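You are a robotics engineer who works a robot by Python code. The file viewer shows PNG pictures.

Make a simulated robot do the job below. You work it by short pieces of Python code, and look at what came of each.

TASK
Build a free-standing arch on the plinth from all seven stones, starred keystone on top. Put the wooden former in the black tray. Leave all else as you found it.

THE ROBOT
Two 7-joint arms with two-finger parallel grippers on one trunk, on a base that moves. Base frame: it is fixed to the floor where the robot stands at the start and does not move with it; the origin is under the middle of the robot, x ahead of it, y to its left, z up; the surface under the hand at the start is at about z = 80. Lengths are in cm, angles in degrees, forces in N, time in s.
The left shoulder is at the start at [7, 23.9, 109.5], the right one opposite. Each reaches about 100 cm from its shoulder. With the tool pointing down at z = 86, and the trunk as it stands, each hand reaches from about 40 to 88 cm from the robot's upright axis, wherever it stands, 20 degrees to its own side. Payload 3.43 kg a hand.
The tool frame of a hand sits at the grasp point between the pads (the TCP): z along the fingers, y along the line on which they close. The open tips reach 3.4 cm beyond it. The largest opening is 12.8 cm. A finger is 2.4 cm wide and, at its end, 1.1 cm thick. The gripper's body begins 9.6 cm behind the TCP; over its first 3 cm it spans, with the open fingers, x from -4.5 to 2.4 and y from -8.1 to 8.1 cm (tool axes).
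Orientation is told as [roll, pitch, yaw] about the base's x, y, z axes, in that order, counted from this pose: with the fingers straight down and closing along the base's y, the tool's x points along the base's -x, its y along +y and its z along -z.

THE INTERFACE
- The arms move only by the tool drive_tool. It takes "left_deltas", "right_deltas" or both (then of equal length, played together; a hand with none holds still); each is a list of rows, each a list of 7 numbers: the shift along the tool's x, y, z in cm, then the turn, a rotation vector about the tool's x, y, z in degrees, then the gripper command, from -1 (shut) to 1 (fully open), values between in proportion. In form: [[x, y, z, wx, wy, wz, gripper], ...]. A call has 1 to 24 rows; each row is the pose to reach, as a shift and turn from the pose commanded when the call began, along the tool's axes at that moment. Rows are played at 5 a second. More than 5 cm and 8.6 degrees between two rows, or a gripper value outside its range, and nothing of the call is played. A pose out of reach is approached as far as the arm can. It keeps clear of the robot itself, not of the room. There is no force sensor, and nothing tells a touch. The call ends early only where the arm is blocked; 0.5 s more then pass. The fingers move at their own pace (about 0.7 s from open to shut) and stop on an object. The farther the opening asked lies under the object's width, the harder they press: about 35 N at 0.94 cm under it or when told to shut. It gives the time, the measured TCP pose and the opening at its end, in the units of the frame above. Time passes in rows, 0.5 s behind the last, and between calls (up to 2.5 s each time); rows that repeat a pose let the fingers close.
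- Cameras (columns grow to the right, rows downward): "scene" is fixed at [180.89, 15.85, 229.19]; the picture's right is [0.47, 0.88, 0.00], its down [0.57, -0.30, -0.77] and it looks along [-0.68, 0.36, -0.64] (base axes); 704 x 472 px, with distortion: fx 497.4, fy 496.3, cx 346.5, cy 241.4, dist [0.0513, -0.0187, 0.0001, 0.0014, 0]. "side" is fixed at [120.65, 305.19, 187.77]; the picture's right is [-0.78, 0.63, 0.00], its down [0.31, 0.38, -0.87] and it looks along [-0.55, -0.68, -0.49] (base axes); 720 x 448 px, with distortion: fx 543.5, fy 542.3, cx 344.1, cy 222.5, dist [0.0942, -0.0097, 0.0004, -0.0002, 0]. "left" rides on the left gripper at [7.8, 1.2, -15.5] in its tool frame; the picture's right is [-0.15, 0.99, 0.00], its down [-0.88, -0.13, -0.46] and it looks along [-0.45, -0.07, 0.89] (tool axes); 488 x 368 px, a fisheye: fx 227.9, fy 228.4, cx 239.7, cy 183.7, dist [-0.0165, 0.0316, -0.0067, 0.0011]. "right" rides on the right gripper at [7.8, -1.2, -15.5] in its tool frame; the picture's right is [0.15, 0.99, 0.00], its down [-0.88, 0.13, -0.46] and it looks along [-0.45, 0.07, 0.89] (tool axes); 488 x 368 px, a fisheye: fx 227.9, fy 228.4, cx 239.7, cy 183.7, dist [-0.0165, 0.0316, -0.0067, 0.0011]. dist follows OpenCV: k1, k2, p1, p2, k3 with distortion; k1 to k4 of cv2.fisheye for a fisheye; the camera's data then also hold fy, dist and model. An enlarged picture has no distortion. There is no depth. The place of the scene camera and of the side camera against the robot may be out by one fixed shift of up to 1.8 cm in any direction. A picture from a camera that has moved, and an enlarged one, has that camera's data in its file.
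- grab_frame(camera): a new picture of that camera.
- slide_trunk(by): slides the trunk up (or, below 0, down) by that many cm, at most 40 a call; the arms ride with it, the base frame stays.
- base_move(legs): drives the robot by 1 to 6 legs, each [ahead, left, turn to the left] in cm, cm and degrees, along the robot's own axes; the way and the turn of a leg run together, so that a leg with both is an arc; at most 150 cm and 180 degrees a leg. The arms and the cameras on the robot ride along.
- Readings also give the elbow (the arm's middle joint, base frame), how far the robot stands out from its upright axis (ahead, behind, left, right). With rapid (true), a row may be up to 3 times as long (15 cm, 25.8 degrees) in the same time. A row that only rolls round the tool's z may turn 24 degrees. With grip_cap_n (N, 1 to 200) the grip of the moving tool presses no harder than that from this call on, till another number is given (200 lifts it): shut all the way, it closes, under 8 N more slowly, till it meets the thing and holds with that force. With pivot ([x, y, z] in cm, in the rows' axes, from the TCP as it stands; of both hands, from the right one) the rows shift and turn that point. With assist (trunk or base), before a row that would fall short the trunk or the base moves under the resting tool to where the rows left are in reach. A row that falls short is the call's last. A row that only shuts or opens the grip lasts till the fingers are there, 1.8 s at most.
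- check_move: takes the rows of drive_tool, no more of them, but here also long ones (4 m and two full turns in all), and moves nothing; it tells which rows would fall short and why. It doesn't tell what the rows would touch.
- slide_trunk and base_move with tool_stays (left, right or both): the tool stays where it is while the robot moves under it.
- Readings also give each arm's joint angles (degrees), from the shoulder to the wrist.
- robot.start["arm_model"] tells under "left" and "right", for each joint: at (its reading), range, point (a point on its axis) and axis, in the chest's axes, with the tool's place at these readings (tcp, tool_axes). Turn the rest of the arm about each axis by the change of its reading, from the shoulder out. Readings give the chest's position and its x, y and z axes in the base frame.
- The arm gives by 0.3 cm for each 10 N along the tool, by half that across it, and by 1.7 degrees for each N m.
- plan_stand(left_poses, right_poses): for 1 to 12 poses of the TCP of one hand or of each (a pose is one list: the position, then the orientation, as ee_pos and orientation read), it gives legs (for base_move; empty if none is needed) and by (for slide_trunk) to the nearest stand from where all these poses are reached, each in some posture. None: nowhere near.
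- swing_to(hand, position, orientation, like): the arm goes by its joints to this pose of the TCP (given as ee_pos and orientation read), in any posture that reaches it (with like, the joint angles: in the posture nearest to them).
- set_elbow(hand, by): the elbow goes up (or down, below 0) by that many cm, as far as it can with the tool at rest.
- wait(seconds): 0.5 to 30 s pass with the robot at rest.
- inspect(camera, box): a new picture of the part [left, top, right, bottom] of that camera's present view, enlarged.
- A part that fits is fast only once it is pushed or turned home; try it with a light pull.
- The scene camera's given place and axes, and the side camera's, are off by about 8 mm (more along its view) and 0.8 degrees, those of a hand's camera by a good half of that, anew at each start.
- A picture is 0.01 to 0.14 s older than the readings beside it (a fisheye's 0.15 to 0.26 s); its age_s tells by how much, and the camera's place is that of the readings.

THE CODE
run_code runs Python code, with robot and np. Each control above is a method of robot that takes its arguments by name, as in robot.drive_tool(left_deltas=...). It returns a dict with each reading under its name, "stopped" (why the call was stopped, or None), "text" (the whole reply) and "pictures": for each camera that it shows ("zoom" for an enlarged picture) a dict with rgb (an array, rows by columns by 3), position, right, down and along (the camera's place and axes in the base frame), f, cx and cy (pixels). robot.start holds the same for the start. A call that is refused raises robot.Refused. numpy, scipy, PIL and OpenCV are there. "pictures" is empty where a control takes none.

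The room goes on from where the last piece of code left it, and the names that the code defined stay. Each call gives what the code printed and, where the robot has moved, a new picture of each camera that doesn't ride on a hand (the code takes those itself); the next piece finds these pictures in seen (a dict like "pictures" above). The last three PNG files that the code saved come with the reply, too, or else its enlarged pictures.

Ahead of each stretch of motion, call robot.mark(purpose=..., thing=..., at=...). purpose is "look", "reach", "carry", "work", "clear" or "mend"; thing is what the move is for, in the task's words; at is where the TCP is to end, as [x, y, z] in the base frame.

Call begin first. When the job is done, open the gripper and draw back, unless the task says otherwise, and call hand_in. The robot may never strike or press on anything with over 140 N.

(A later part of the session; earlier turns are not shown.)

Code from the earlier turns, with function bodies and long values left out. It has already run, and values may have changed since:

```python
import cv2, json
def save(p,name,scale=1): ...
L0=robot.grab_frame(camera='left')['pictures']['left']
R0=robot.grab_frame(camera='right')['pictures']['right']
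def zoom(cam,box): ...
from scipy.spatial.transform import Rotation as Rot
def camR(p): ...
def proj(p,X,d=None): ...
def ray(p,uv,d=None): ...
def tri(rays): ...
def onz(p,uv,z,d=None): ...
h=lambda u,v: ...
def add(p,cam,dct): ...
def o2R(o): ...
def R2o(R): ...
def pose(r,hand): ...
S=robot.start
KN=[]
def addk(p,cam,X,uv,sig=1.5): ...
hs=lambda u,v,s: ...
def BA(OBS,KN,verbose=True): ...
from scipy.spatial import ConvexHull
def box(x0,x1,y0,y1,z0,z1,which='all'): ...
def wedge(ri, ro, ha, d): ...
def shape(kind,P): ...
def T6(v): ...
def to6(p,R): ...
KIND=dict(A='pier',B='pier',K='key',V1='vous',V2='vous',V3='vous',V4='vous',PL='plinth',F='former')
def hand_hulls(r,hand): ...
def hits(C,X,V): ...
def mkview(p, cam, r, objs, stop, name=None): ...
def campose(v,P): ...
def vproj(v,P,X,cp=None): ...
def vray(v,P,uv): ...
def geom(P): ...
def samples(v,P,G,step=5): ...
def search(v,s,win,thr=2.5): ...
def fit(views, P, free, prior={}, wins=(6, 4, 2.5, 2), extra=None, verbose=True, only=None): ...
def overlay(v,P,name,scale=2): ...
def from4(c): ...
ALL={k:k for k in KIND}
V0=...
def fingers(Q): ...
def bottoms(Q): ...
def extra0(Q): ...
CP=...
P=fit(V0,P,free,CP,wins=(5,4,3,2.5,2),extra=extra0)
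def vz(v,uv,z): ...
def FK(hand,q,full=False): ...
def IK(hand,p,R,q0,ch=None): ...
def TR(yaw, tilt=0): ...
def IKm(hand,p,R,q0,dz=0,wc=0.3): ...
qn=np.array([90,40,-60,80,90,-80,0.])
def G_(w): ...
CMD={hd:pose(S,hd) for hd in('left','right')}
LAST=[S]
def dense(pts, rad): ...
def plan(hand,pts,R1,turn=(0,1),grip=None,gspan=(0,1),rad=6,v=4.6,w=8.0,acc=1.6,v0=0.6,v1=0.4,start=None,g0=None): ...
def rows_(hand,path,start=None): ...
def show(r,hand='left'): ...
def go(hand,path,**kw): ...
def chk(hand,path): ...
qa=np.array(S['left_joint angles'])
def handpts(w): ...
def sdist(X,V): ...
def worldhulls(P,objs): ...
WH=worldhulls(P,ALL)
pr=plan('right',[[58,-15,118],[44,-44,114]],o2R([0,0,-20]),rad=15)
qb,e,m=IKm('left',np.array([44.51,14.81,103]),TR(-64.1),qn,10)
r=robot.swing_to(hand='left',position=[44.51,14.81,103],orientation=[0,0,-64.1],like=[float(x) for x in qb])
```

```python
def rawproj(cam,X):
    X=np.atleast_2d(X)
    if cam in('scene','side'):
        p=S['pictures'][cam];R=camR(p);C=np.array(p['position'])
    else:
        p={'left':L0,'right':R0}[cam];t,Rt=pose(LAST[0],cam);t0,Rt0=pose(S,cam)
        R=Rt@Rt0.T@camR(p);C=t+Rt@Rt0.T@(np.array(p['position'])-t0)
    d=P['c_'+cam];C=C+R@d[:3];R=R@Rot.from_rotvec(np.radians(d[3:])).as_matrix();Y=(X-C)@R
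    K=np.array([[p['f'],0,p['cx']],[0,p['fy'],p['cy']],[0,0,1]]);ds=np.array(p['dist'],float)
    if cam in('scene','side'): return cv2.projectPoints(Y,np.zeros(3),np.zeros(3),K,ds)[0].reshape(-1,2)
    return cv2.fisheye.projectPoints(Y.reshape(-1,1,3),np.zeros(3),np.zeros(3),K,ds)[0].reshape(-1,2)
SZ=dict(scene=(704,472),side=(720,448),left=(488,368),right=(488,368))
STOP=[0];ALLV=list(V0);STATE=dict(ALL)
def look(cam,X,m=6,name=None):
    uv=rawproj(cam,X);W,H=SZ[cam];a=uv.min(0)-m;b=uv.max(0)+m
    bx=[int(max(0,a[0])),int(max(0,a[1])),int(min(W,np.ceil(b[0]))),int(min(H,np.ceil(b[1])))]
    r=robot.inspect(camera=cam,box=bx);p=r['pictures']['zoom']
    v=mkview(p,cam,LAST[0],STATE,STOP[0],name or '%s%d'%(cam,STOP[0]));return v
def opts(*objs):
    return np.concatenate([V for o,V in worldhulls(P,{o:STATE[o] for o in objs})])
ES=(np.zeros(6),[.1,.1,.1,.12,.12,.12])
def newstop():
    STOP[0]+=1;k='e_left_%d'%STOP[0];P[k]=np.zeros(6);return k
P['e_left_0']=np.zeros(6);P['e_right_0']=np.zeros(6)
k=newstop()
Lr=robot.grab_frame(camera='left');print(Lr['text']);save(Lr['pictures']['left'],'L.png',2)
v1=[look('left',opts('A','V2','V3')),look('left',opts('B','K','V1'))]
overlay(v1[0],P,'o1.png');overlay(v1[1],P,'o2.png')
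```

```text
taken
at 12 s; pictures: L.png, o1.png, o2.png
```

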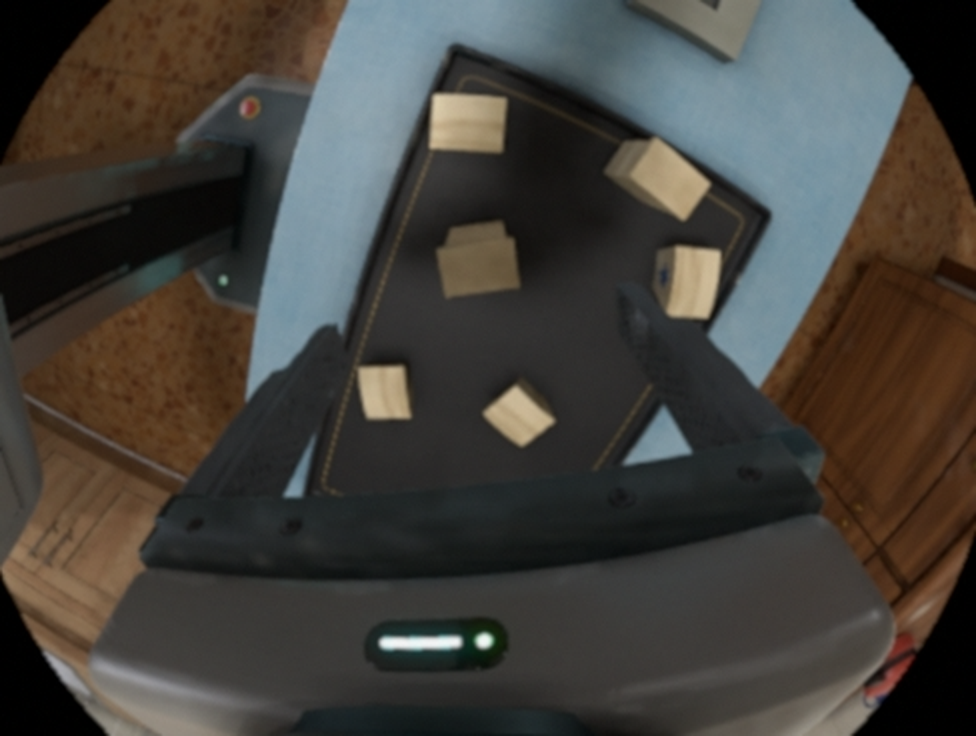

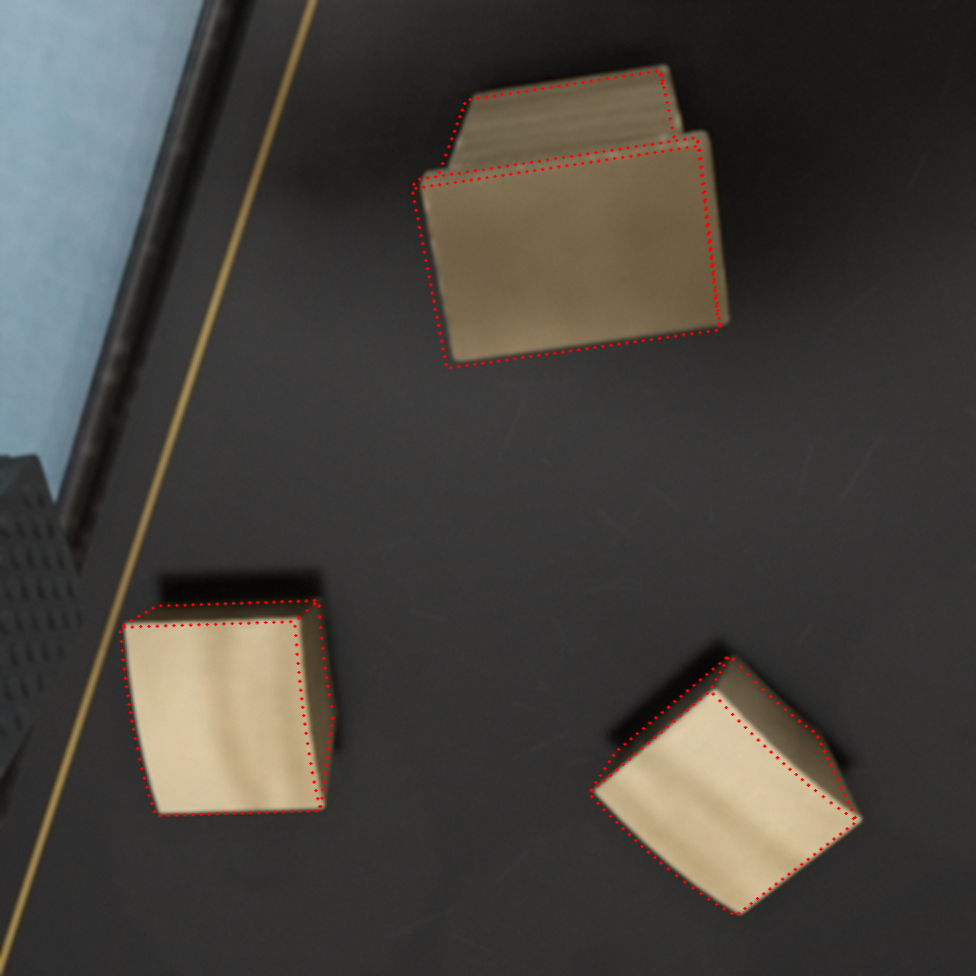

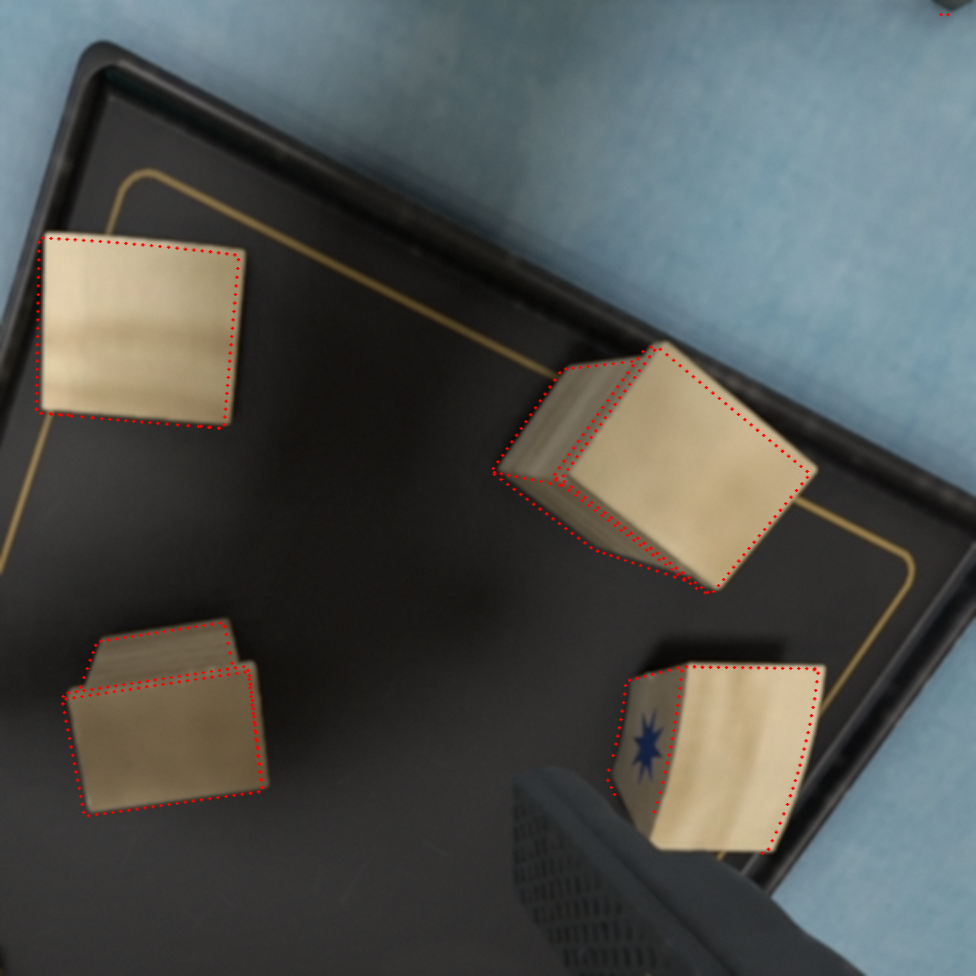

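```python
import time
KN=[k_ for k_ in KN if k_[2]!='scene']+[(k_[0],k_[1],k_[2],k_[3],5) for k_ in KN if k_[2]=='scene']
v1+=[look('scene',opts('A','B','K','V1'))]
ALLV+=v1
def gfit(views,wins=(6,4,2.5,2),more={},verbose=True,shapes=True):
    fr={k:[0,1,2,5] for k in KIND};fr.update({k:range(6) for k in CP})
    if shapes: fr.update(sv=range(4),sk=range(4),sp=range(9),sl=range(6),sf=range(10))
    pr=dict(CP)
    for v in views:
        k='e_%s_%s'%(v['cam'],v['stop'])
        if k in P: fr[k]=range(6);pr[k]=ES
    fr.update(more)
    return fit(views,P,fr,pr,wins=wins,extra=extra0,verbose=verbose)
t0=time.time();P=gfit(ALLV);print(time.time()-t0,bottoms(P))
```

```text
zs  PL:339/0.12 F:282/0.17
zs2  A:152/0.23 B:148/0.12 K:89/0.11 V1:81/0.12 V2:21/0.11 V3:84/0.13 PL:60/0.08
zs3  A:62/0.40 V2:63/0.06 V3:92/0.15 V4:101/0.16
zd  A:51/0.36 B:160/0.26 K:92/0.16 V1:73/0.23 V2:4/0.23 V3:55/0.18 V4:16/0.05 PL:227/0.19 F:185/0.27
zd2  A:144/0.27 B:195/0.30 K:113/0.22 V1:91/0.16 V2:18/0.27 V3:80/0.21 V4:93/0.14 PL:67/0.31 F:170/0.22
zl  PL:229/0.18 F:207/0.30
zl2  A:111/0.17 B:56/0.34 K:6/0.42 V1:53/0.22 V2:59/0.26 V3:54/0.32 V4:58/0.35
zr  V1:8/0.10 PL:155/0.12 F:162/0.34
zr2  A:131/0.21 B:106/0.20 K:54/0.05 V1:81/0.11 PL:129/0.09 F:30/0.38
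zr3  V2:82/0.12 V3:60/0.08 V4:69/0.15
left1  A:161/0.20 V2:102/0.12 V3:99/0.19
left1  A:108/0.26 B:145/0.18 K:55/0.25 V1:83/0.25
scene1  A:158/0.31 B:152/0.15 K:89/0.14 V1:82/0.11 V2:40/0.13 V3:93/0.15 PL:37/0.26
A [44.55 14.89 89.54  0.    0.   25.84] +- [0.07 0.06 0.1  0.18]
B [ 54.57  24.96  89.54   0.     0.   -14.84] +- [0.07 0.06 0.1  0.19]
K [62.18 18.36 82.23  0.    0.   16.61] +- [0.07 0.06 0.21 0.23]
V1 [ 40.77  24.02  82.29   0.     0.   103.2 ] +- [0.07 0.06 0.15 0.23]
V2 [40.28 -0.27 82.28  0.    0.   19.77] +- [0.08 0.08 0.15 0.25]
V3 [52.79  1.09 82.28  0.    0.   62.85] +- [0.08 0.08 0.15 0.21]
V4 [ 54.39 -16.17  82.28   0.     0.    62.06] +- [0.1  0.11 0.15 0.29]
PL [55.42 49.84 82.02  0.    0.   -4.05] +- [0.08 0.07 0.11 0.1 ]
F [55.43 49.84 82.03  0.    0.   -3.98] +- [0.08 0.07 0.11 0.13]
c_scene [-0.59  1.12 -1.02 -0.02 -0.49 -0.86] +- [0.28 0.2  0.35 0.05 0.09 0.07]
c_side [-0.2   1.07  0.5   0.08  0.36 -0.31] +- [0.51 0.24 0.58 0.04 0.09 0.06]
c_left [ 0.34 -0.04  0.   -0.3  -0.41 -0.16] +- [0.05 0.05 0.08 0.09 0.1  0.11]
c_right [ 0.41 -0.41  0.67  0.25  0.15  0.12] +- [0.06 0.05 0.08 0.13 0.12 0.13]
sv [ 5.45  8.68 18.1   4.18] +- [0.08 0.08 0.18 0.01]
sk [ 5.5   9.74 17.98  4.18] +- [0.17 0.17 0.34 0.02]
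sp [3.28 5.   0.69 3.26 4.19 7.93 2.35 3.17 1.3 ] +- [0.01 0.01 0.01 0.01 0.01 0.02 0.05 0.05 0.02]
sl [ 9.97 22.99  2.32  7.15  2.61  3.33  3.05  3.55  0.3 ] +- [0.02 0.05 0.03 0.02 0.02 0.02]
sf [ 5.43  8.08 18.16  3.57  5.95  6.87  6.02 -3.98  2.97  0.75] +- [0.02 0.04 0.4  0.01 0.03 0.06 0.03 0.02 0.02 0.02]
e_left_0 [ 0.03 -0.02  0.07 -0.06 -0.06 -0.05] +- [0.08 0.09 0.07 0.09 0.09 0.08]
e_right_0 [-0.01  0.09 -0.03  0.01  0.01 -0.01] +- [0.07 0.07 0.08 0.11 0.11 0.11]
e_left_1 [-0.07 -0.1   0.01  0.02  0.04  0.03] +- [0.07 0.06 0.07 0.09 0.09 0.08]
10.186050653457642 [80.31 80.31 80.31 80.3  80.3  80.3  80.3 ]
at 12 s; pictures: 033_zoom.png
```

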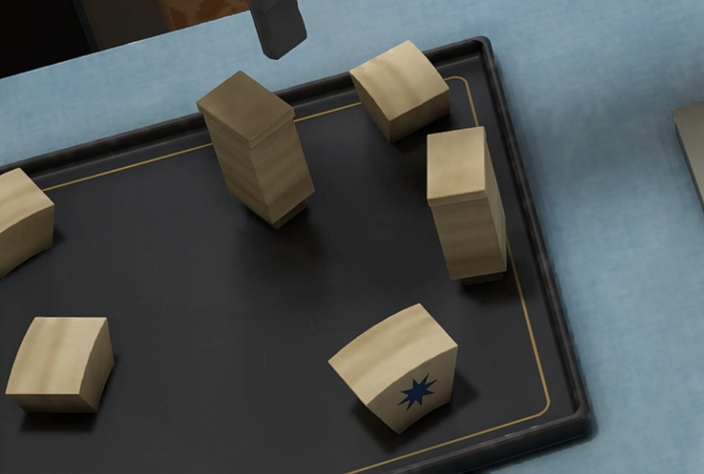

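```python
def truepose(r=None,stop=None):
    r=r or LAST[0];p,R=pose(r,'left');e=P['e_left_%d'%(stop or STOP[0])]
    return p+e[:3],Rot.from_rotvec(np.radians(e[3:])).as_matrix()@R
def inhand(pn):
    p,R=truepose();t,Q=T6(P[pn]);return R.T@(t-p),R.T@Q
robot.mark(purpose='reach',thing='first pier stone',at=[44.57,14.92,90.6])
r=go('left',plan('left',[[44.57,14.92,90.6]],TR(-64.15),grip=G_(7.0),gspan=(0,0.6),v=3.5))
k=newstop();v2=[look('left',opts('A'),m=14),look('left',opts('A','B','V1','K','V2'))]
P=fit(v2,P,{k:range(6)},{k:ES});print(truepose()[0],R2o(truepose()[1]),inhand('A')[0]);overlay(v2[0],P,'o1.png')
```

```text
t 13.6 stopped None left [44.53 14.98 90.71] [-0.1, 0.3, -64.0] open 7.06 q [97.0, 37.7, -108.0, 131.0, 85.2, -76.2, 29.0] chest [0.42, -0.13, 119.35]
   meas-cmd [-0.04  0.06  0.11] [0.23 0.22 0.15]
left2  A:331/0.39
left2  A:81/0.48 B:133/0.17 K:64/0.28 V1:53/0.29 V2:2/0.98 PL:22/0.21
e_left_2 [-0.11 -0.04  0.2  -0.14  0.07 -0.05] +- [0.   0.01 0.01 0.04 0.05 0.04]
[44.42 14.94 90.91] [ -0.23   0.21 -64.05] [-0.11  0.11  1.37]
at 14 s; pictures: scene, side, o1.png
```

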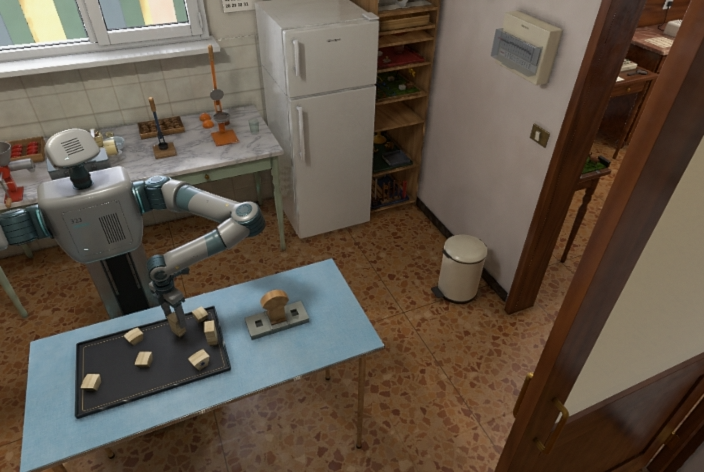

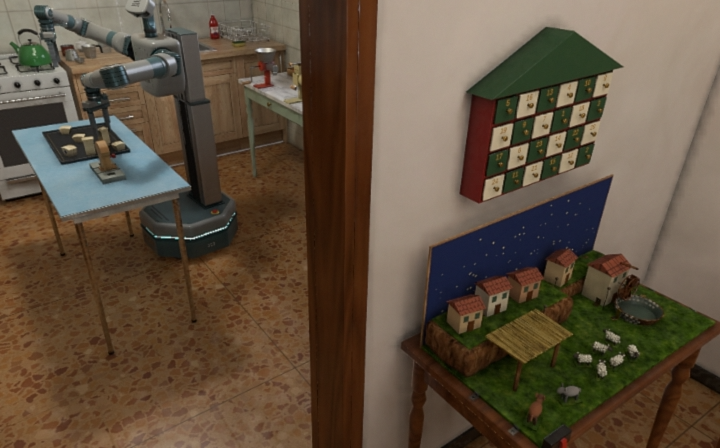

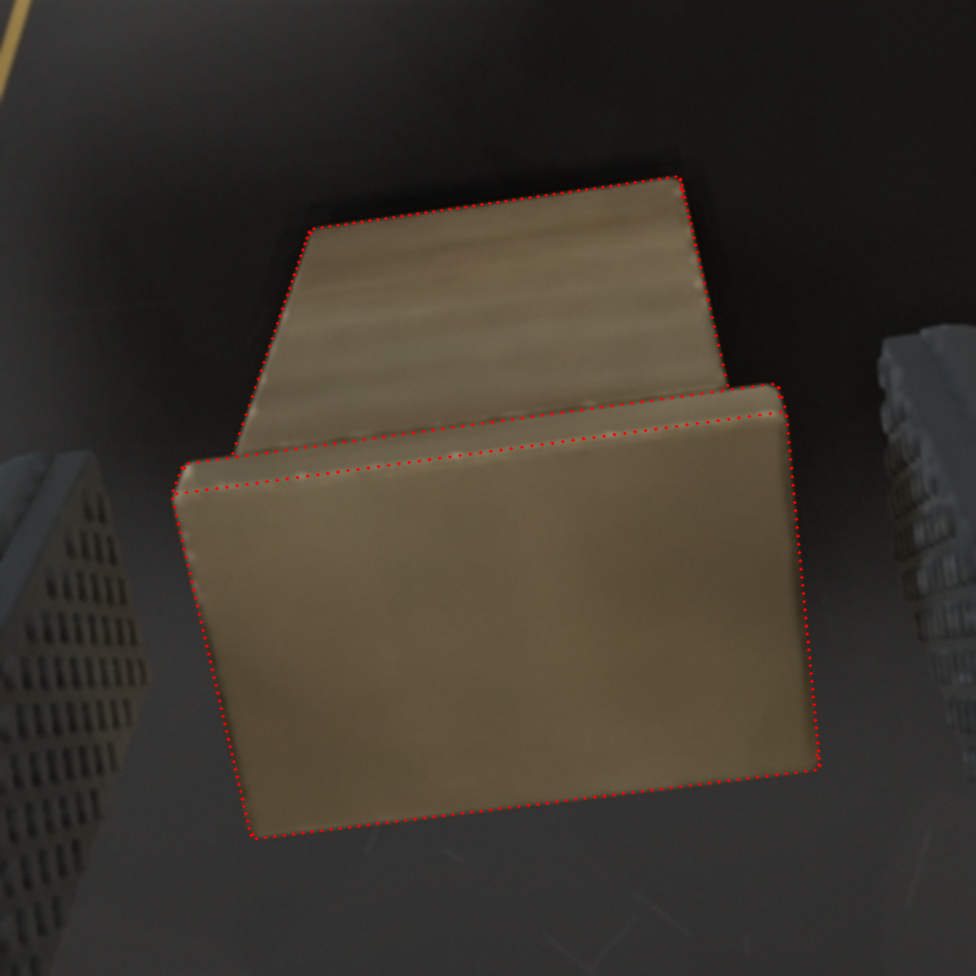

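```python
ALLV+=v2
def grip(w,cap=None,hand='left'):
    kw={} if cap is None else dict(grip_cap_n=cap)
    return go(hand,[(CMD[hand][0],CMD[hand][1],-1.0 if w==0 else G_(w))],**kw)
def plpose(y,z,ang=0,x=0):
    t,R=T6(P['PL']);return t+R@np.array([x,y,z]),R@Rot.from_euler('x',-ang,degrees=True).as_matrix()
def toolfor(t,Q,ih):
    R=Q@ih[1].T;return t-R@ih[0],R
def heldpts(o,ih):
    H,E=geom(P)[KIND[o]];X=np.concatenate([E[:,0]+(E[:,1]-E[:,0])*t for t in(0,.25,.5,.75,1)]);return ih[0]+X@ih[1].T
def clearance(path,held=None,ih=None,w=None,skip=()):
    WH=[(o,ConvexHull(V).equations) for o,V in worldhulls(P,{o:pn for o,pn in STATE.items() if o!=held and o not in skip})];out=[]
    for p,R,g in path:
        X=handpts(w if w else (g+1)*6.4)
        if held: X=np.r_[X,heldpts(held,ih)]
        X=p+X@R.T;b=min((round(float((X@eq[:,:3].T+eq[:,3]).max(1).min()),1),o) for o,eq in WH);out.append('%s:%.1f/z%.1f'%(b[1],b[0],X[:,2].min()))
    print(len(path),'rows',' '.join(out))
r=grip(0,cap=20)
k=newstop();P['A_3']=P['A'].copy();STATE['A']='A_3'
v3=[look('left',opts('A'),m=14),look('left',opts('A','B','V1','K','V2')),look('scene',opts('A','B','K','V1')),look('side',opts('A','B','K','V1'))]
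P=fit(v3,P,{k:range(6),'A_3':range(6)},{k:ES});print(truepose()[0],R2o(truepose()[1]));IH=inhand('A_3');print(IH[0],IH[1]);overlay(v3[0],P,'o1.png')
```

```text
t 14.9 stopped None left [44.51 15.01 90.68] [-0.1, 0.4, -64.0] open 4.96 q [96.9, 37.7, -108.0, 131.0, 85.1, -76.3, 29.1] chest [0.42, -0.11, 119.35]
   meas-cmd [-0.06  0.09  0.08] [0.32 0.26 0.15]
left3  A:279/0.19
left3  A:63/0.52 B:138/0.25 K:66/0.29 V1:53/0.28 PL:19/0.29
scene3  A:103/0.33 B:152/0.14 K:89/0.13 V1:82/0.10 V2:40/0.13 V3:93/0.16 PL:37/0.24
side3  A:113/0.29 B:200/0.29 K:115/0.15 V1:98/0.21 V2:6/0.25 V3:82/0.15 V4:93/0.16 PL:46/0.09 F:151/0.23
e_left_3 [-0.11 -0.01  0.04 -0.21  0.01 -0.06] +- [0.01 0.01 0.02 0.06 0.07 0.05]
A_3 [44.53 14.87 89.53  0.13 -0.14 25.91] +- [0.01 0.01 0.01 0.08 0.11 0.12]
[44.4  15.   90.72] [ -0.2    0.21 -64.06]
[-0.18  0.07  1.18] [[-0.    1.    0.  ]
 [ 1.    0.   -0.01]
 [-0.01  0.   -1.  ]]
at 15 s; pictures: scene, side, o1.png
```

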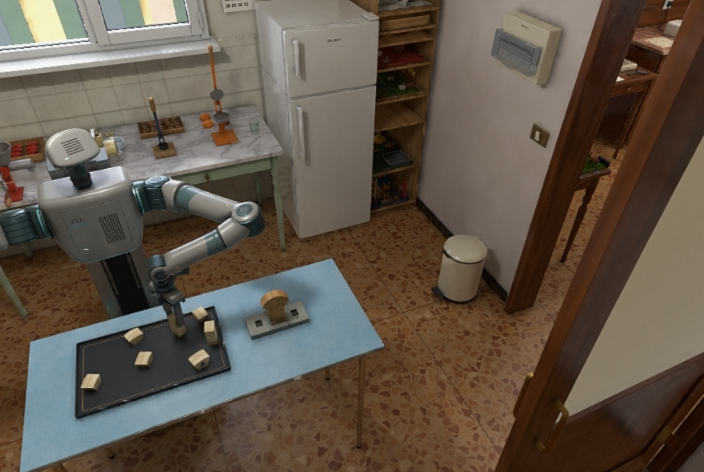

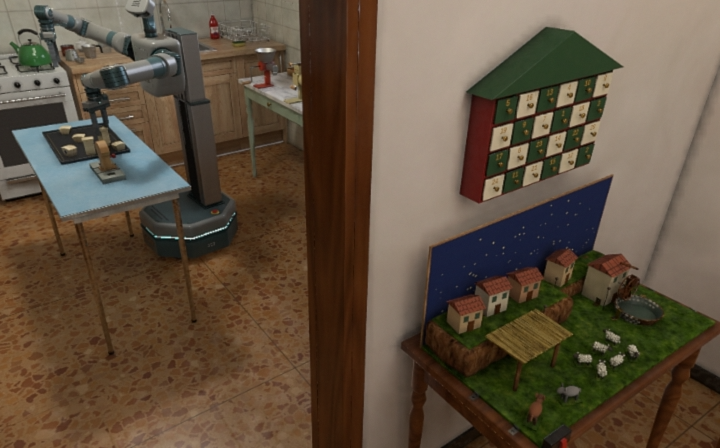

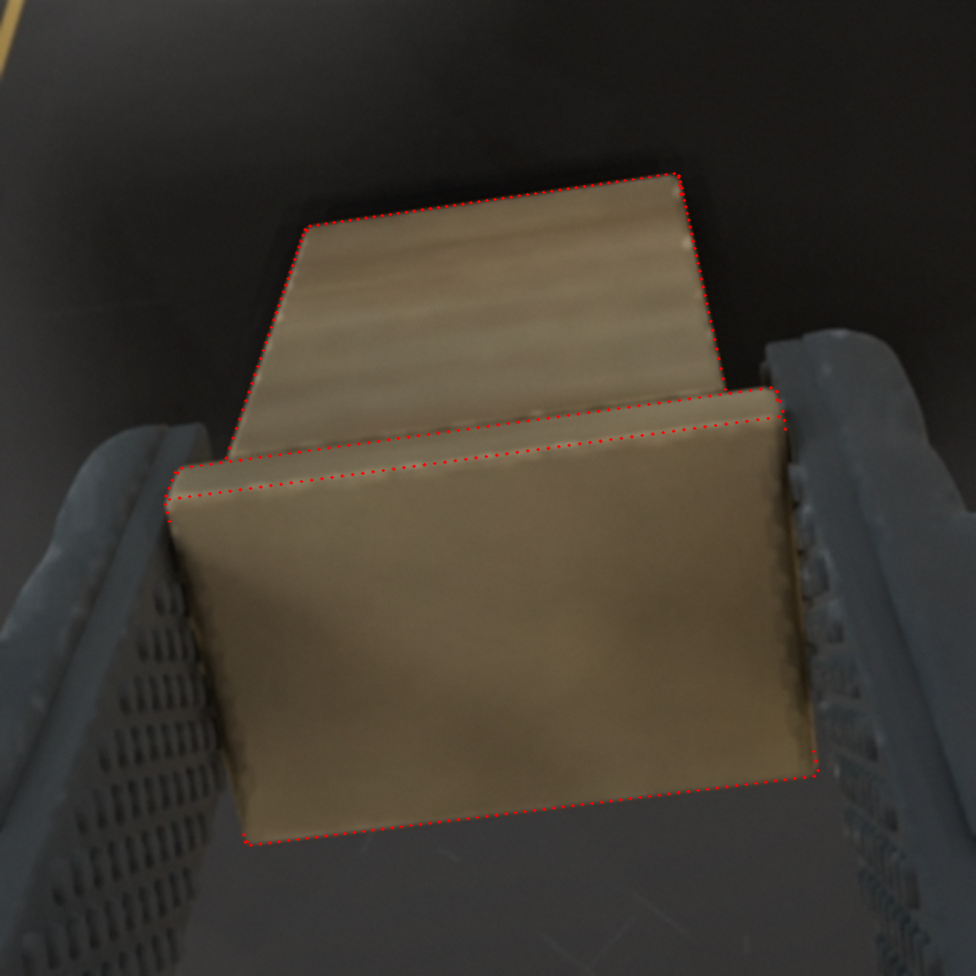

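```python
ALLV+=v3
t,Q=plpose(-7.16-0.1,7.93+1.3+0.7);pT,RT=toolfor(t,Q,IH);print(pT,R2o(RT))
p0=CMD['left'][0]
path=plan('left',[p0+[0,0,6.5],[46,31,98],[pT[0]-0.3,pT[1]-1.5,pT[2]+4],pT],RT,turn=(0.1,0.8),rad=[4,8,3])
clearance(path,'A',IH,w=5);chk('left',path)
```

```text
[54.86 42.78 93.14] [ -0.33   0.08 -94.02]
12 rows V1:5.7/z81.5 V1:5.6/z84.1 V1:3.6/z86.8 B:3.4/z87.1 B:3.6/z87.3 B:3.6/z87.4 B:4.6/z87.3 PL:5.0/z87.0 F:2.7/z86.6 F:1.2/z85.0 F:0.8/z83.5 F:0.5/z82.7
12 rows: every row is in reach
at 15 s; pictures: scene, side
```

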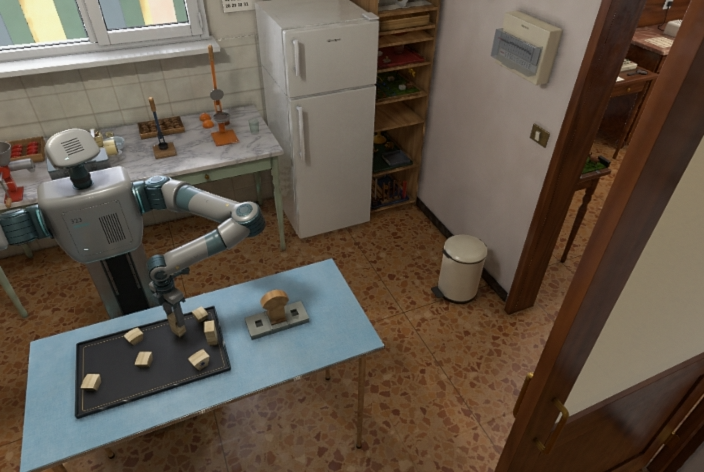

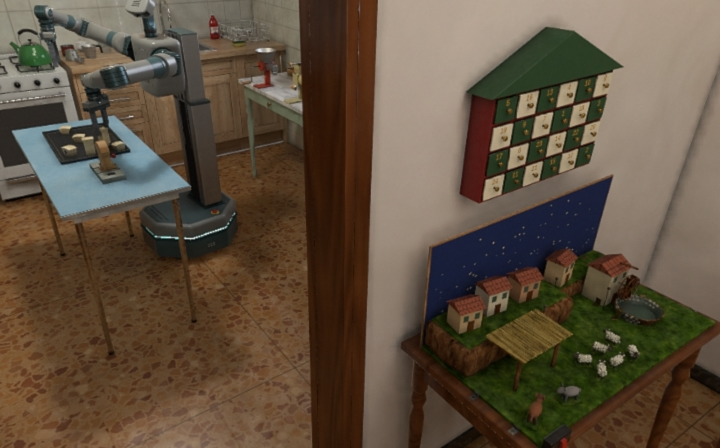

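```python
path=plan('left',[p0+[0,0,6.5],[46,31,98],[pT[0]-0.3,pT[1]-1.5,pT[2]+4],pT],RT,turn=(0.1,0.8),rad=[4,8,3],v=3.8,acc=1.0,v0=0.4,v1=0.2)
robot.mark(purpose='carry',thing='first pier stone',at=[float(x) for x in pT])
r=go('left',path)
def relpl(pn):
    t,R=T6(P['PL']);a,Q=T6(P[pn]);return R.T@(a-t),Rot.from_matrix(R.T@Q).as_euler('xyz',degrees=True)
def heldstop(o,ih):
    k=newstop();p,R=pose(LAST[0],'left');pn='%s_%d'%(o,STOP[0]);P[pn]=to6(p+R@ih[0],R@ih[1]);STATE[o]=pn;return k,pn
k,pn=heldstop('A',IH)
v4=[look('left',opts('A'),m=14),look('left',opts('A','PL','F')),look('scene',opts('A','PL','F'),m=2),look('side',opts('A','PL','F'),m=2)]
P=fit(v4,P,{k:range(6),pn:range(6)},{k:ES},wins=(10,6,4,2.5,2));print(truepose()[0],R2o(truepose()[1]));print(inhand(pn)[0],relpl(pn))
overlay(v4[1],P,'o1.png');overlay(v4[2],P,'o2.png');overlay(v4[3],P,'o3.png')
```

```text
t 19.0 stopped None left [54.8  42.6  93.11] [-0.6, 0.2, -94.1] open 4.96 q [100.8, 65.8, -108.2, 107.3, 91.8, -81.2, -53.4] chest [0.41, -0.05, 119.35]
   meas-cmd [-0.06 -0.18 -0.03] [ 0.14  0.26 -0.08]
left4  A:178/0.16 PL:26/0.55 F:121/0.26
left4  A:72/0.36 PL:108/0.24 F:189/0.27
scene4  A:134/0.50 PL:325/0.26 F:271/0.45
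side4  A:62/0.46 B:100/0.24 K:67/0.22 V1:89/0.44 V3:27/0.25 PL:265/0.36 F:215/0.55
e_left_4 [-0.    0.15 -0.02 -0.11  0.07  0.02] +- [0.01 0.01 0.02 0.07 0.03 0.05]
A_4 [54.76 42.62 91.9  -0.1   1.12 -4.43] +- [0.01 0.01 0.02 0.13 0.15 0.12]
[54.8  42.75 93.09] [ -0.66   0.09 -94.08]
[-0.13 -0.02  1.2 ] (array([-0.16, -7.25,  9.87]), array([-0.1 ,  1.12, -0.38]))
at 19 s; pictures: scene, side, o1.png, o2.png, o3.png
```

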